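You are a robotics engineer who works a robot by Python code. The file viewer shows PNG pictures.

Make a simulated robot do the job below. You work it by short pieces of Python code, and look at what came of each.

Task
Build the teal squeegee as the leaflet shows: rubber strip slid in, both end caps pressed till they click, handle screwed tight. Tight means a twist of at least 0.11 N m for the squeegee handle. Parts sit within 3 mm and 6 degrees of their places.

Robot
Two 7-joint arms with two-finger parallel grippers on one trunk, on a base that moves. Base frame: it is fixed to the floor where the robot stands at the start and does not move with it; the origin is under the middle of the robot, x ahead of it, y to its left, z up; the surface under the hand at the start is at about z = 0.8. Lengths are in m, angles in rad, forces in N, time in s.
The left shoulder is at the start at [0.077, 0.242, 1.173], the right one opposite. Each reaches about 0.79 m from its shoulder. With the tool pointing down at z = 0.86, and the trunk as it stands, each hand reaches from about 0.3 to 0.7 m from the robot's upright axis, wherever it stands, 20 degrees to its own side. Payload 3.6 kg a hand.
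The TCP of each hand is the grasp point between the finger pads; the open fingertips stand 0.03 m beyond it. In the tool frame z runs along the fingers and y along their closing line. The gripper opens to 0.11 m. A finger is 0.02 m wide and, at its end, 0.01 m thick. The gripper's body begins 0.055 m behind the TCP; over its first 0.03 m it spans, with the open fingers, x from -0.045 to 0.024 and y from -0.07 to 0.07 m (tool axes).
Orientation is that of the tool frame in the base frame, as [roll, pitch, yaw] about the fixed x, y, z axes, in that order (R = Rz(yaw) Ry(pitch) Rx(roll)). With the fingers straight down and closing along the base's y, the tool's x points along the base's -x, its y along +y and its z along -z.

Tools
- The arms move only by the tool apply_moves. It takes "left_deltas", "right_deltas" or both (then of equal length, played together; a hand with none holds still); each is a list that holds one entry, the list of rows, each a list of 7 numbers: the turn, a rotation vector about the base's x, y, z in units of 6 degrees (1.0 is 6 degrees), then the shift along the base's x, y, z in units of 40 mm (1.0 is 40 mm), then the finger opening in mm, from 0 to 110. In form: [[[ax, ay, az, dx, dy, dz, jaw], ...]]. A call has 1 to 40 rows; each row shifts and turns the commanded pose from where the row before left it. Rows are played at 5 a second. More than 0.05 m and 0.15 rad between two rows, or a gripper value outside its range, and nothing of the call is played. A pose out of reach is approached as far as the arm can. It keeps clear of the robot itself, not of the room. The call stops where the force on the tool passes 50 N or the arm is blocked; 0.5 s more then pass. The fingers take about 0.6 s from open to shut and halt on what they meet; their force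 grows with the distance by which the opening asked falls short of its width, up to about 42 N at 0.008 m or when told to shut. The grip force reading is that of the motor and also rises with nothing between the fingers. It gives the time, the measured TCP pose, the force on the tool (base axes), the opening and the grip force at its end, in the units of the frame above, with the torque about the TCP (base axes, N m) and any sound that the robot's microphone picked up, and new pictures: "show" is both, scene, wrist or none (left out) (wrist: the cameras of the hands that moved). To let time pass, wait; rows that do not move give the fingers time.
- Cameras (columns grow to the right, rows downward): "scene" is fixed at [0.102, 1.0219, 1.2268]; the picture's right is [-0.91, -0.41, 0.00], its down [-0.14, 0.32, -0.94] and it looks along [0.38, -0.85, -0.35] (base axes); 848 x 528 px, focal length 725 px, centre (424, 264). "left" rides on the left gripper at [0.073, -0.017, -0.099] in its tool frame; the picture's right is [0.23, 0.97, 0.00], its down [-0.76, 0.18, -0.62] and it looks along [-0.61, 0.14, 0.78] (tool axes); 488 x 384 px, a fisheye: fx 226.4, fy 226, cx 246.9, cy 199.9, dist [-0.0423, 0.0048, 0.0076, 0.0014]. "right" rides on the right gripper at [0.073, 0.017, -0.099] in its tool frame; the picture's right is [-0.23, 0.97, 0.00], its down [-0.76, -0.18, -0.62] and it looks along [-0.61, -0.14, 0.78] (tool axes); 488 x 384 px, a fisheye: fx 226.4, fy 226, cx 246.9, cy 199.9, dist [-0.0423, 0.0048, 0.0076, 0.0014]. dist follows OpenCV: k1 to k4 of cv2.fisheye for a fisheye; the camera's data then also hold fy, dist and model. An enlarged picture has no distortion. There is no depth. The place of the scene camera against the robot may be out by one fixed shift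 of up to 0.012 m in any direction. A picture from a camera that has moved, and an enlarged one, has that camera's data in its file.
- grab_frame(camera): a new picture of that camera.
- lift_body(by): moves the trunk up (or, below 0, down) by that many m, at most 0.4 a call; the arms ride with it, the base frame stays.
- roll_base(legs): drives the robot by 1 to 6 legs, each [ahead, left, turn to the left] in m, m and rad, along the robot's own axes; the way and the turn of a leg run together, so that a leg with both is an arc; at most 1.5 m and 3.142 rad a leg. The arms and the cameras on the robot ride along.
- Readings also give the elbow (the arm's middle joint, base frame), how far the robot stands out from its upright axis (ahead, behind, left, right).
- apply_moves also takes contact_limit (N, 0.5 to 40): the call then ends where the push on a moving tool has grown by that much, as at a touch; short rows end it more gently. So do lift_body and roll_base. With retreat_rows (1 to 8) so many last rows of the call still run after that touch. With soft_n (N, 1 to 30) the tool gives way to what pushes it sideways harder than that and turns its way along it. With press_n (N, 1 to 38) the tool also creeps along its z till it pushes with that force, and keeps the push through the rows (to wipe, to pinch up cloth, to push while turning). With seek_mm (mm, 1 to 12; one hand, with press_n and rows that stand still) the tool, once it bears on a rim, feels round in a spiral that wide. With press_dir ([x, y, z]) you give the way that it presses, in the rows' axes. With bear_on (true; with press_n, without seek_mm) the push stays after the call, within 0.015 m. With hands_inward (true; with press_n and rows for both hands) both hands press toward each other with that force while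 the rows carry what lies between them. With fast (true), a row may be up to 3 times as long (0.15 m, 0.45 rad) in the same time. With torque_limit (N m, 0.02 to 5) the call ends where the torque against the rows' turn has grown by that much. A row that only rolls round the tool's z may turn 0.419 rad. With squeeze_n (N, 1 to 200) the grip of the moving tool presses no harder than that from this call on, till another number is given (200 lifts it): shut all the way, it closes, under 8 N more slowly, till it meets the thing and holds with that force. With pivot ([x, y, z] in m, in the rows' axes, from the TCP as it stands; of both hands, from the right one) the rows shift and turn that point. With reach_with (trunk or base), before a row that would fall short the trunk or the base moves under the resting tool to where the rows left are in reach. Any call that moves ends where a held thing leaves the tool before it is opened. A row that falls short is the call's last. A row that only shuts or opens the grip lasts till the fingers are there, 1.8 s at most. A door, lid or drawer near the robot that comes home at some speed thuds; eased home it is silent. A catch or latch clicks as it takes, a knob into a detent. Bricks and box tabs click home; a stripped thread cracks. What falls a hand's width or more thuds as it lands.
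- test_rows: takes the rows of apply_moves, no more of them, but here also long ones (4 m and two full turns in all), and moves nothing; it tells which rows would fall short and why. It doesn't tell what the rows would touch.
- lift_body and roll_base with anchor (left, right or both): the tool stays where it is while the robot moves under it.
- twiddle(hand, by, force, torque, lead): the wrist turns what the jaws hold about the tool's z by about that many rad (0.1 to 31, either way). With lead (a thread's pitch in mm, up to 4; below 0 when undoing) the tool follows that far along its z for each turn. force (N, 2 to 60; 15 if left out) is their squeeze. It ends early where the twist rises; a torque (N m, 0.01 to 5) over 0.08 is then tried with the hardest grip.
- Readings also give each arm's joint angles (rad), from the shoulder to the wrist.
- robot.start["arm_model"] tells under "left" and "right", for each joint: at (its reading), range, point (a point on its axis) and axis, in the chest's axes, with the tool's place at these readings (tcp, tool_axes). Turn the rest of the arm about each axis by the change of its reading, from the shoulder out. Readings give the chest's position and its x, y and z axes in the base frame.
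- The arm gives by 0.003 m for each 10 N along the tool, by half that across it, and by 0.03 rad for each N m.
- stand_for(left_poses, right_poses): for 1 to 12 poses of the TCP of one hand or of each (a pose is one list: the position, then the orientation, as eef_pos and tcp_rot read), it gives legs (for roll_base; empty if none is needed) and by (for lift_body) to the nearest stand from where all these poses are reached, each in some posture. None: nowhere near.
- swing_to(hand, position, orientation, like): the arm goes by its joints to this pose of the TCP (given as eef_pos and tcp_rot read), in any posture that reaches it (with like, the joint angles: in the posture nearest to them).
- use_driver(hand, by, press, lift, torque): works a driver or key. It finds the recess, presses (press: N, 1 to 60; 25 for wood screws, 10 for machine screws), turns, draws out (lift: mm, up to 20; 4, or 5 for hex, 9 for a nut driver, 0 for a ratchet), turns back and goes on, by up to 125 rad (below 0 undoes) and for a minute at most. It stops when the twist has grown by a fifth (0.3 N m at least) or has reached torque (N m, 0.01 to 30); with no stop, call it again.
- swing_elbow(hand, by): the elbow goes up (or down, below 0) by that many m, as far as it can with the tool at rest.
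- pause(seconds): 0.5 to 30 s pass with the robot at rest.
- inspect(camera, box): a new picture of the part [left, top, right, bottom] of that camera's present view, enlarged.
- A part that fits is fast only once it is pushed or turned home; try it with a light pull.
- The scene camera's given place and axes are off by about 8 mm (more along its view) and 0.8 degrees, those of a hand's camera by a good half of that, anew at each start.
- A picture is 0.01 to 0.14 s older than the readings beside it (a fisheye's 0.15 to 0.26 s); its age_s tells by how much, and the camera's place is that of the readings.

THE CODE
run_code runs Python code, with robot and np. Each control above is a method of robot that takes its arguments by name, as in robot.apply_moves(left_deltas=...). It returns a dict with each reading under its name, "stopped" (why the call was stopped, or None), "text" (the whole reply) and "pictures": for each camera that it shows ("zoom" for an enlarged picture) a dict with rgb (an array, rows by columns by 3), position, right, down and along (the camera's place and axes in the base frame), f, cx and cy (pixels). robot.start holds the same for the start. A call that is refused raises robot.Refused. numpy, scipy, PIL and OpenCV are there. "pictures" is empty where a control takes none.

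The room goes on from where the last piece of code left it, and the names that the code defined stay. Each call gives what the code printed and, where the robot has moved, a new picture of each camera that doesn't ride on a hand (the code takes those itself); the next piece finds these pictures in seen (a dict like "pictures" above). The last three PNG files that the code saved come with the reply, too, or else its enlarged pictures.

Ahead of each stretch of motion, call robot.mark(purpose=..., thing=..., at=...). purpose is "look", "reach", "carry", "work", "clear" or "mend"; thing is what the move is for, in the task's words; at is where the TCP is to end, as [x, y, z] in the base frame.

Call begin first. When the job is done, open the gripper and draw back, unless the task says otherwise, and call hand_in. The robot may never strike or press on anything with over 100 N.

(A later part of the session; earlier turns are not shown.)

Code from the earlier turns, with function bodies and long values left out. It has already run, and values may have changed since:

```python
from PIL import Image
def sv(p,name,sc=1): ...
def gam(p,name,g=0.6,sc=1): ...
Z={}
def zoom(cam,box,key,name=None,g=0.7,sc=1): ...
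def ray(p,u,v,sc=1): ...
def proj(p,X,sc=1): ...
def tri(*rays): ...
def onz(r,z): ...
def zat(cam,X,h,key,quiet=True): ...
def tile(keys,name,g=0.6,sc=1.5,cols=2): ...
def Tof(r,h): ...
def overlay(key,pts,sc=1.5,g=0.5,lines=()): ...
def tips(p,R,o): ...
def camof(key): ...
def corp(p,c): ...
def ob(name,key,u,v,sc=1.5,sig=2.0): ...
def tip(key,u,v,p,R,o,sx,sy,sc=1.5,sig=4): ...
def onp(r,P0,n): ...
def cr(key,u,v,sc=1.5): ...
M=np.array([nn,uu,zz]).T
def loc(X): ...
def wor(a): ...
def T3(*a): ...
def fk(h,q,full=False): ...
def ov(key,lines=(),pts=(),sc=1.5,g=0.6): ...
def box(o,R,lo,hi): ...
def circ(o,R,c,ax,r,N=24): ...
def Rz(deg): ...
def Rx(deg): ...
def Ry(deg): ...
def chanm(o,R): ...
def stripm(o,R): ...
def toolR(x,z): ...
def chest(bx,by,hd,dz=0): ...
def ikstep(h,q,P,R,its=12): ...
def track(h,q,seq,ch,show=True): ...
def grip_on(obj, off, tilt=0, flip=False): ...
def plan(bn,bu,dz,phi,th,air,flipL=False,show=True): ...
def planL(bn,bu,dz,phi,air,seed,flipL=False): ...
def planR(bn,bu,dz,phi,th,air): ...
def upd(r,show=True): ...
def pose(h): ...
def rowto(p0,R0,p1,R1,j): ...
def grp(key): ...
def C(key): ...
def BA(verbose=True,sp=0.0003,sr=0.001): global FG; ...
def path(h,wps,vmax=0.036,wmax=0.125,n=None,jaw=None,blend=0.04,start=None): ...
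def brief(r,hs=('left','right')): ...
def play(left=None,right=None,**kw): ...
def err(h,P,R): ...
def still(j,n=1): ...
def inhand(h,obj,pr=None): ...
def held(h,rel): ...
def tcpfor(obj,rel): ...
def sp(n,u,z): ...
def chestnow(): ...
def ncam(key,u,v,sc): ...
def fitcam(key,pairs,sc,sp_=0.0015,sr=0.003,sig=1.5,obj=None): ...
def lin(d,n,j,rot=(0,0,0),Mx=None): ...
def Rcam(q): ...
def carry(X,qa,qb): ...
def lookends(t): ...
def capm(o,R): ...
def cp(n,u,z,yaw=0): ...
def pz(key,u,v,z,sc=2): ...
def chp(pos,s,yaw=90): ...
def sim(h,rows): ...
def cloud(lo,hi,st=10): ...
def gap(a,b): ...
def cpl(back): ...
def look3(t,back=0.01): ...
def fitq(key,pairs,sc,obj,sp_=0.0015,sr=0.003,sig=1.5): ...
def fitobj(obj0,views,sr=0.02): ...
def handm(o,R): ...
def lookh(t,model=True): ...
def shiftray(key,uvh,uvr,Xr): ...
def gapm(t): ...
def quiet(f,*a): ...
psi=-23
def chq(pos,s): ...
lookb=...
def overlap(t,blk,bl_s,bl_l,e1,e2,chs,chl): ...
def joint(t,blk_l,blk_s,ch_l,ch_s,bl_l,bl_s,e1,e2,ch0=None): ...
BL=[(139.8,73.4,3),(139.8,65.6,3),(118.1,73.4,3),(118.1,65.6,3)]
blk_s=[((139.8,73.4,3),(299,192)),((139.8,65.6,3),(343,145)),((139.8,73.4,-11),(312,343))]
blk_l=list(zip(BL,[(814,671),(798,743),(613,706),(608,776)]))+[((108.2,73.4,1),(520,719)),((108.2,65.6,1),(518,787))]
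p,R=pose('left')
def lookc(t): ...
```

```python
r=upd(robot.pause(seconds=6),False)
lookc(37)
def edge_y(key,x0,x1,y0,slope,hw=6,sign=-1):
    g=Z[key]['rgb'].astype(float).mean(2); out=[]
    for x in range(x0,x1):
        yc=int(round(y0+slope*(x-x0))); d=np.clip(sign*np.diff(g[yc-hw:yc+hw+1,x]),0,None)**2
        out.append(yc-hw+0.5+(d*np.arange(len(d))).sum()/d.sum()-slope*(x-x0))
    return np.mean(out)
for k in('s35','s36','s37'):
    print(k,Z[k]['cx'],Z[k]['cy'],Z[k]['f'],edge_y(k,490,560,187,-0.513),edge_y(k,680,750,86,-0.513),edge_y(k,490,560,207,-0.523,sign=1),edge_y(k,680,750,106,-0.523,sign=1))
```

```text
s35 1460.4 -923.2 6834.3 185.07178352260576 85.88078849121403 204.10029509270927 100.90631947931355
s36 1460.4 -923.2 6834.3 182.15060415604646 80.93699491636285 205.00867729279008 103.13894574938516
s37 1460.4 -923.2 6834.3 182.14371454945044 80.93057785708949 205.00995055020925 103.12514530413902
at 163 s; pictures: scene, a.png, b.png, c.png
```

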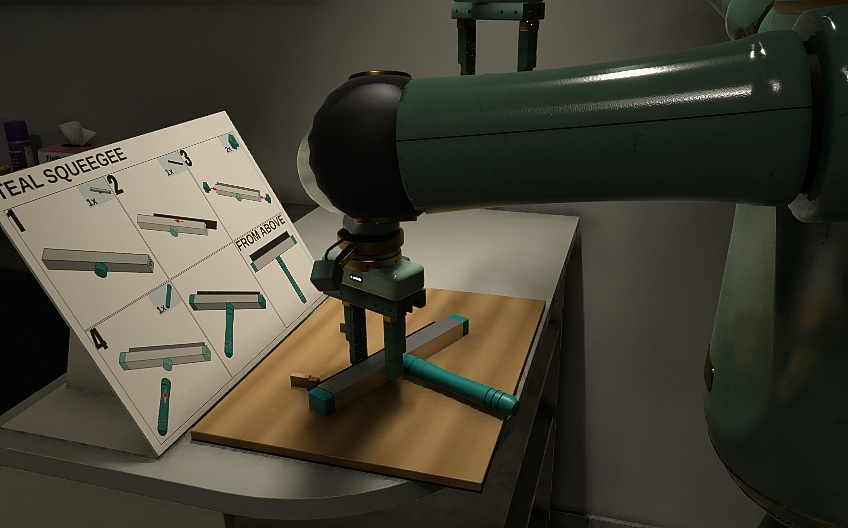

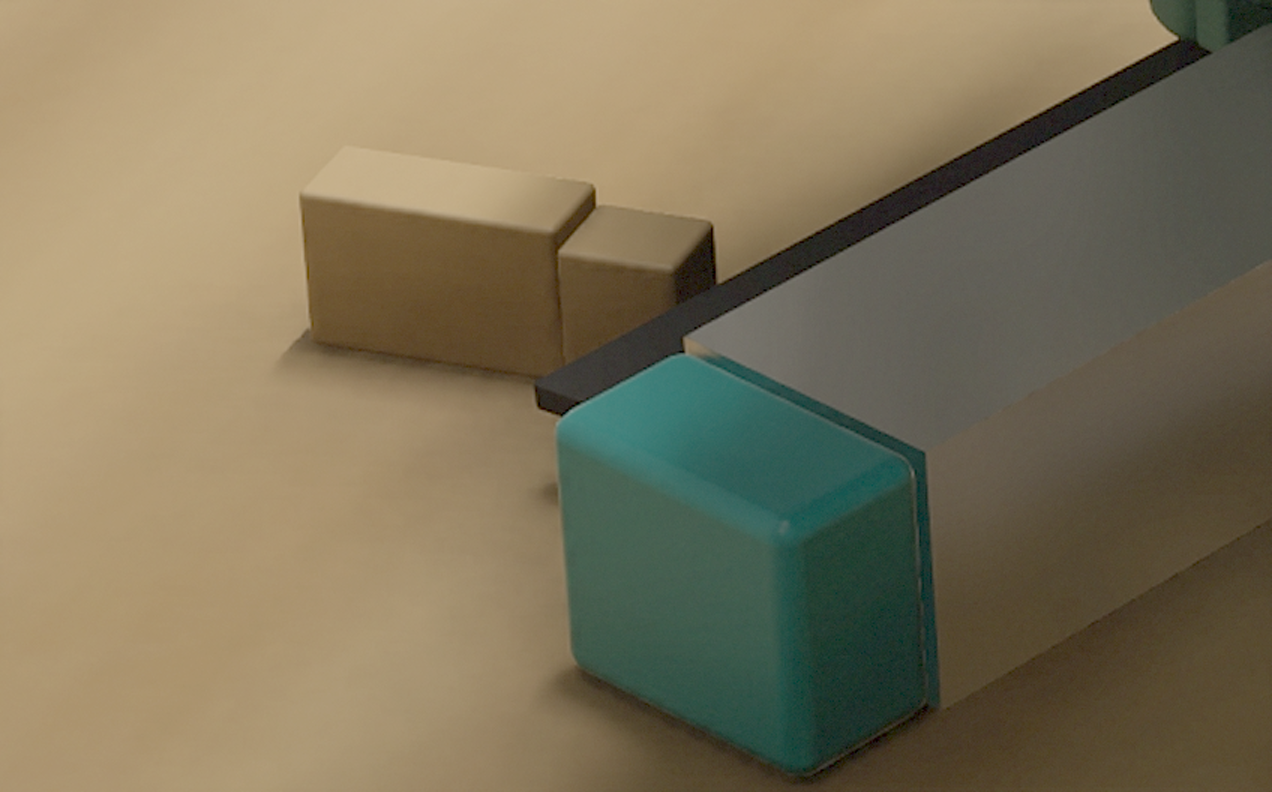

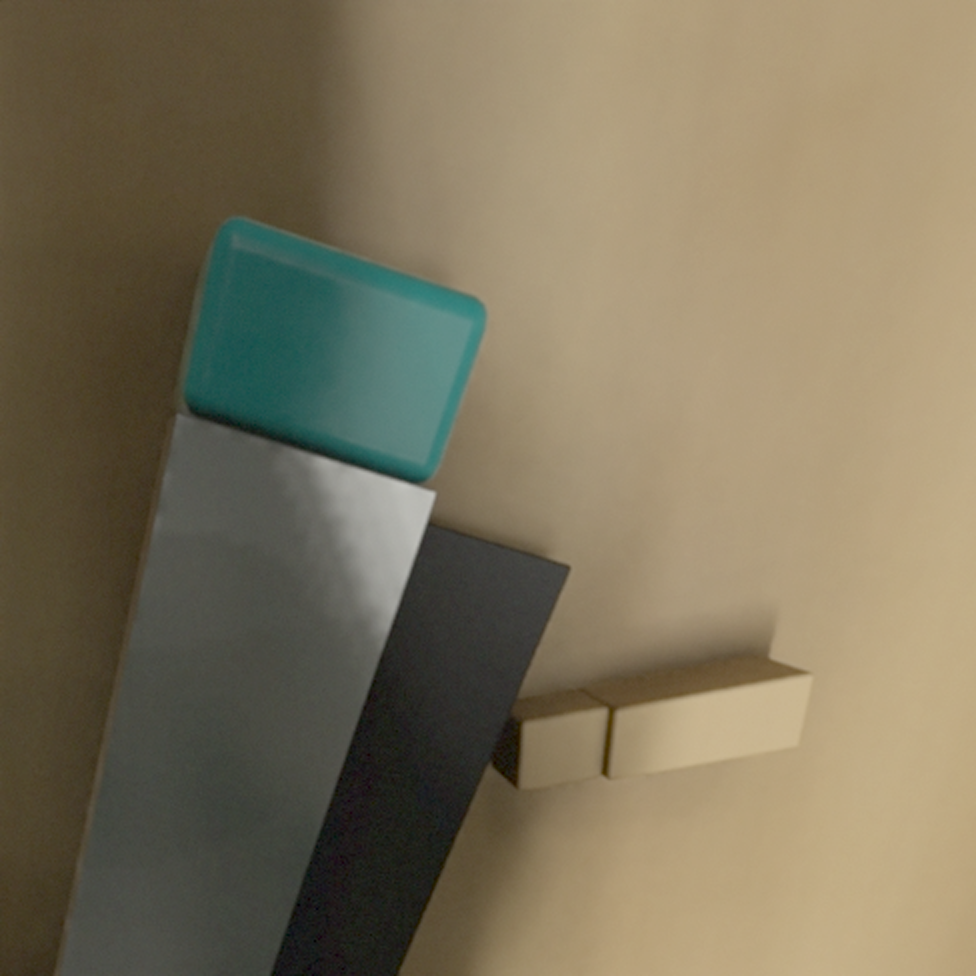

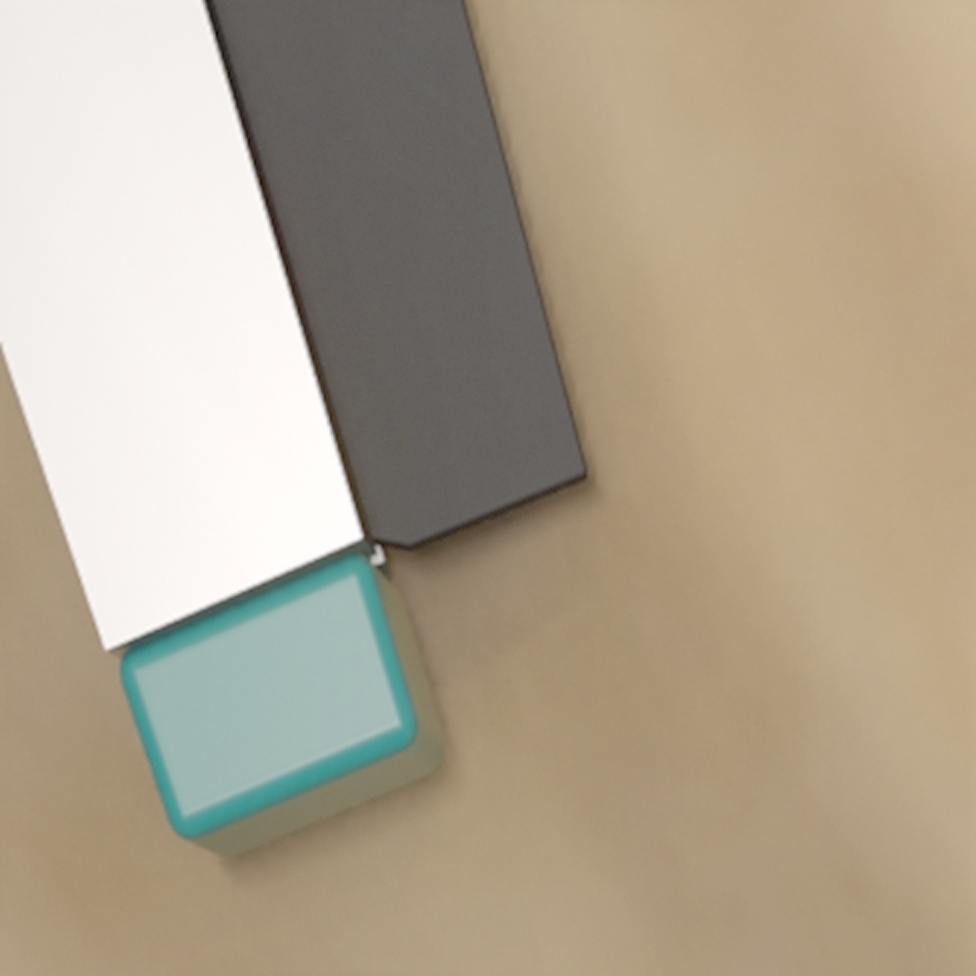

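```python
chF=(wor([39.9,2.4,0]),M@Rz(-23.22))
def cw(X): return chF[0]+chF[1]@np.array(X,float)/1000
zat('scene',cw([20,-95,3]),40,'s38'); Image.fromarray(ov('s38',chanm(*chF),g=.45)).save('a.png')
from scipy.ndimage import map_coordinates
def edgerays(key,n_,z_,u0,u1,hw=9):
    q=C(key); g=Z[key]['rgb'].astype(float).mean(2)
    A=proj(q,cw([n_,u0,z_]));B=proj(q,cw([n_,u1,z_])); d=(B-A)/np.linalg.norm(B-A); nr=np.array([-d[1],d[0]])
    ts=np.arange(-hw,hw+.01,0.1); prof=np.zeros(len(ts))
    for s in np.linspace(0,1,80):
        P=(A+(B-A)*s)[None]+ts[:,None]*nr; prof+=map_coordinates(g,[P[:,1],P[:,0]],order=1)/80
    gr=np.abs(np.gradient(prof)); i=gr.argmax(); w=gr*(gr>0.4*gr[i])*(abs(ts-ts[i])<3); t=(w*ts).sum()/w.sum()
    o,dd=ray(q,*((A+B)/2+t*nr)); o=chF[1].T@(o-chF[0])*1000; dd=chF[1].T@dd
    v=dd[[0,2]]/np.linalg.norm(dd[[0,2]]); m=np.array([-v[1],v[0]])
    return m,m@(o[[0,2]]-[n_,z_]),t
for ks,kt,(u0,u1) in(('s37','l37_c',(66,80)),('s38','r37_e',(-100,-80))):
    A=[];b=[]
    for k in(ks,kt):
        mb,eb,tb=edgerays(k,33.35,-1.5,u0,u1); mc,ec,tc=edgerays(k,13,11,u0+(25 if k[0]=='s' else 0),u1+(25 if k[0]=='s' else 0))
        print(k,mb,round(eb,2),round(ec,2),round(tb,1),round(tc,1)); A.append(mb);b.append(eb-ec)
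    d=np.linalg.solve(A,b); n_,z_=33.35+d[0],-1.5+d[1]
    print('blade edge n,z',n_,z_,'tilt about the lip',np.degrees(np.arctan2(-(z_-2)-1.75,n_-0.2-13)))
```

```text
s37 [0.5999 0.8001] 0.08 0.02 0.7 0.2
l37_c [0.9377 0.3475] 1.21 1.22 4.7 5.2
blade edge n,z 33.28485732959489 -1.3782900972523093 tilt about the lip 4.634863036626692
s38 [0.5995 0.8004] 0.4 0.33 3.3 2.9
r37_e [ 0.9987 -0.0505] -0.34 -0.76 -1.9 -4.3
blade edge n,z 33.75385567444505 -1.720543378019543 tilt about the lip 5.476334866947093
at 163 s; pictures: a.png
```

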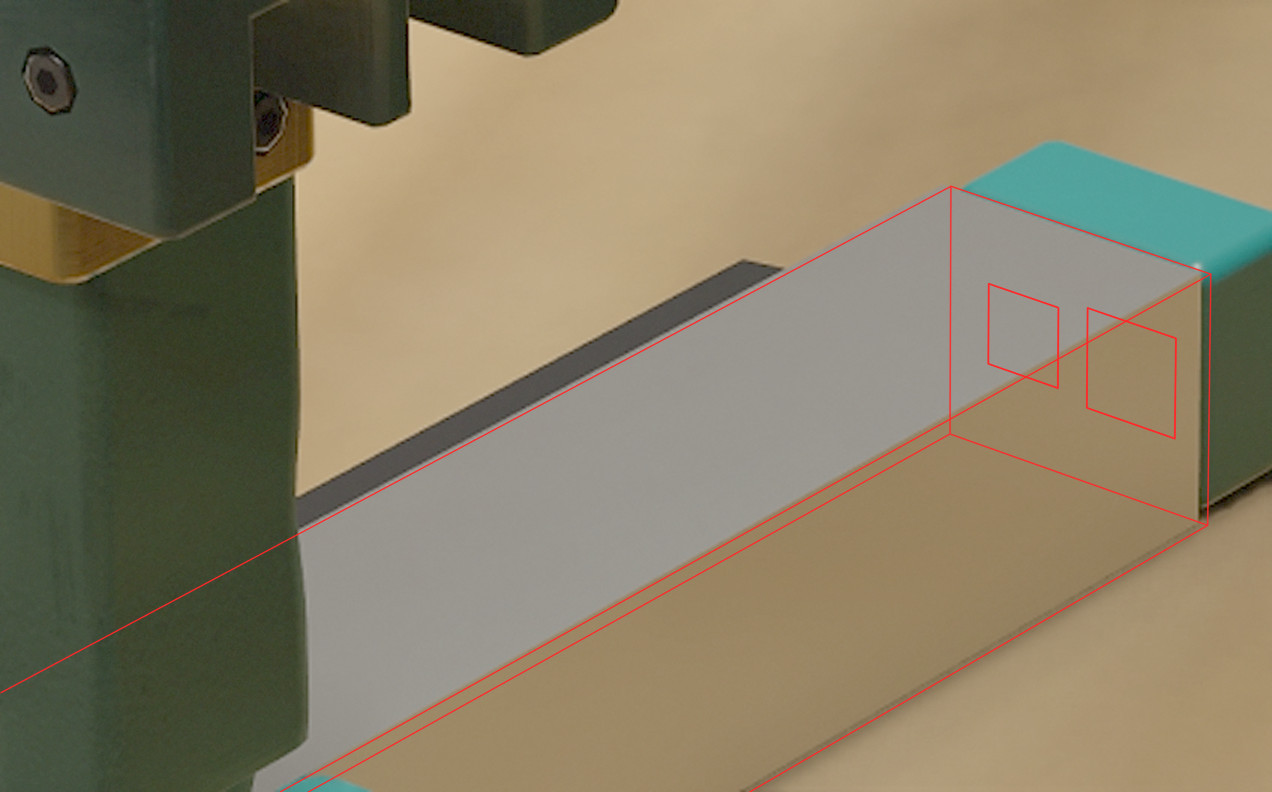

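```python
p,R=pose('left')
Pe=p+M@[-0.04,0.07,0.2]
rows=path('left',[(p+[0,0,0.07],R,60),(Pe,R,90)],blend=0.03)
print(robot.test_rows(left_deltas=[rows])['text'])
robot.mark(purpose='clear',thing='teal squeegee',at=Pe.tolist())
r=play(left=rows)
quiet(zoom,'scene',[270,270,560,450],'s39',None); gam(Z['s39'],'a.png',0.55,1.5)
zat('scene',wor([98.5,79,1]),45,'s40')
print(edgerays('s40',33.35,-1.5,66,80),edgerays('s40',13,11,91,105))
zat('left',cw([-40,0,0]),100,'l40'); gam(Z['l40'],'b.png',0.7,2)
```

```text
every row is in reach
t 165.4 stopped: None
left tip [ 13.79 104.5  202.1 ] F [0.4 0.7 0.8] T [-0.   -0.03  0.02] open 0.0909 grip 0.1 q [ 2.04  0.39 -1.71  1.75 -1.85  1.81  1.94]
right tip [ -20.74 -229.86  279.4 ] F [-0.6 -0.  -0.3] T [-0.02  0.    0.02] open 0.0806 grip 0.0 q [ 2.51  0.98 -2.03  1.97 -1.75  1.96 -0.85]
  | left joints allow a turn about the tool's z of: [4.887, -1.571]
(array([0.5999, 0.8001]), np.float64(0.07652780862628672), np.float64(0.6513008023316965)) (array([0.6027, 0.798 ]), np.float64(0.018762660499509278), np.float64(0.16687579285653428))
at 165 s; pictures: scene, a.png, b.png
```

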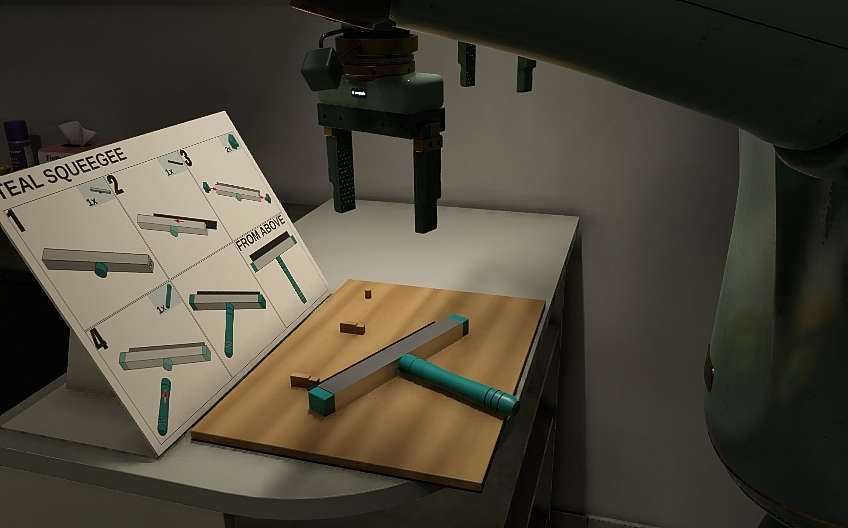

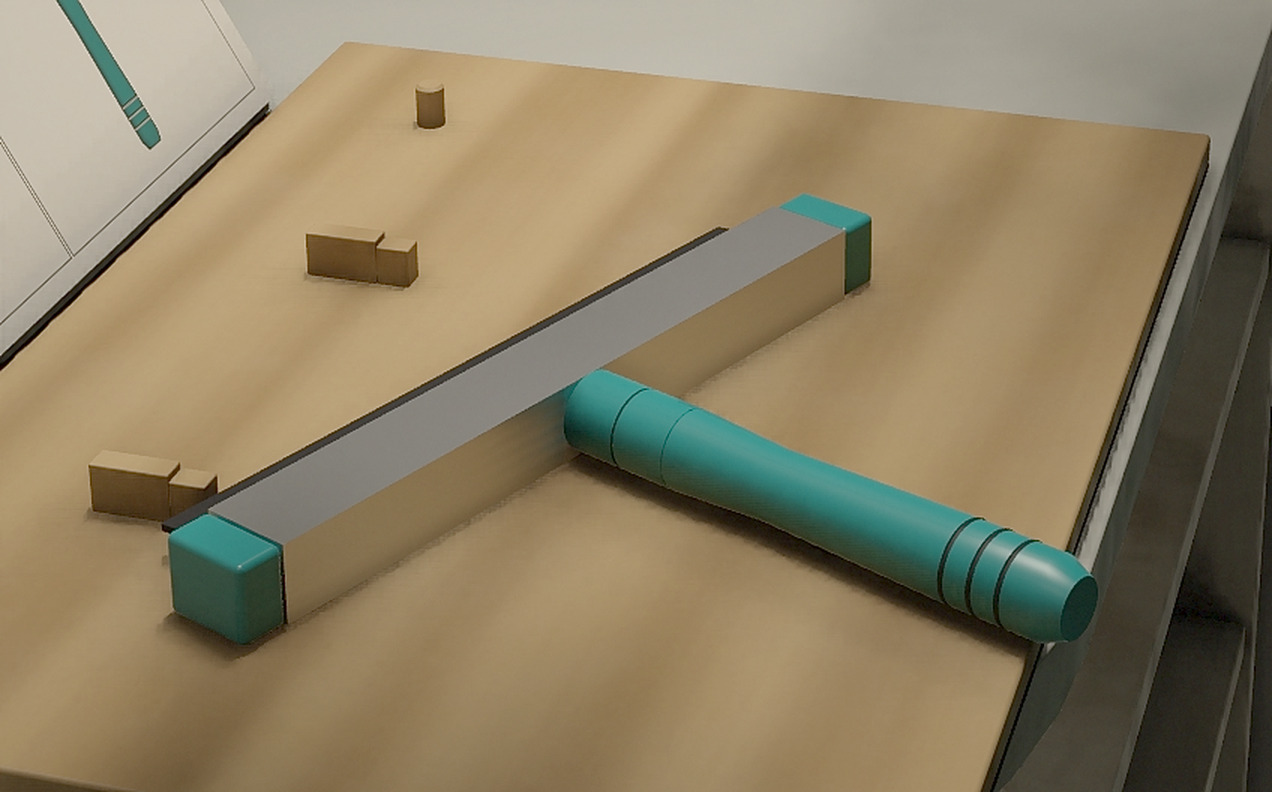

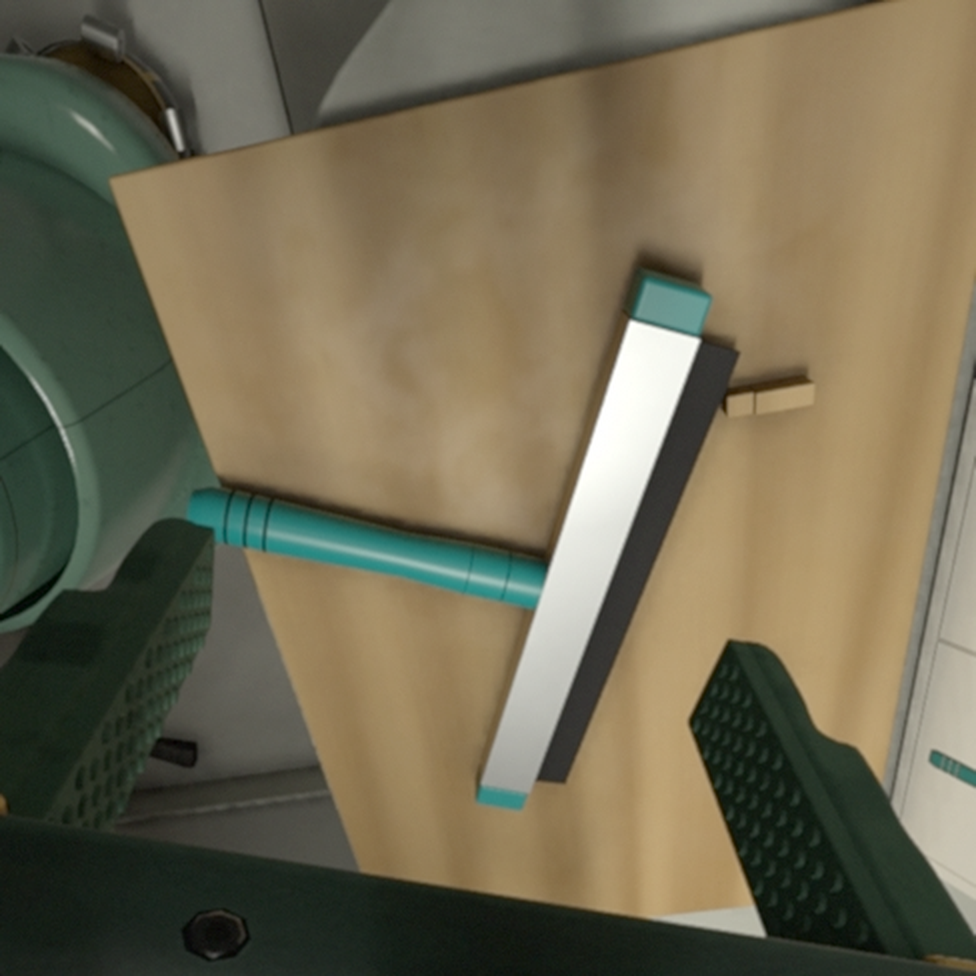

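Request:
hand_in()

```text
Handed in.
```

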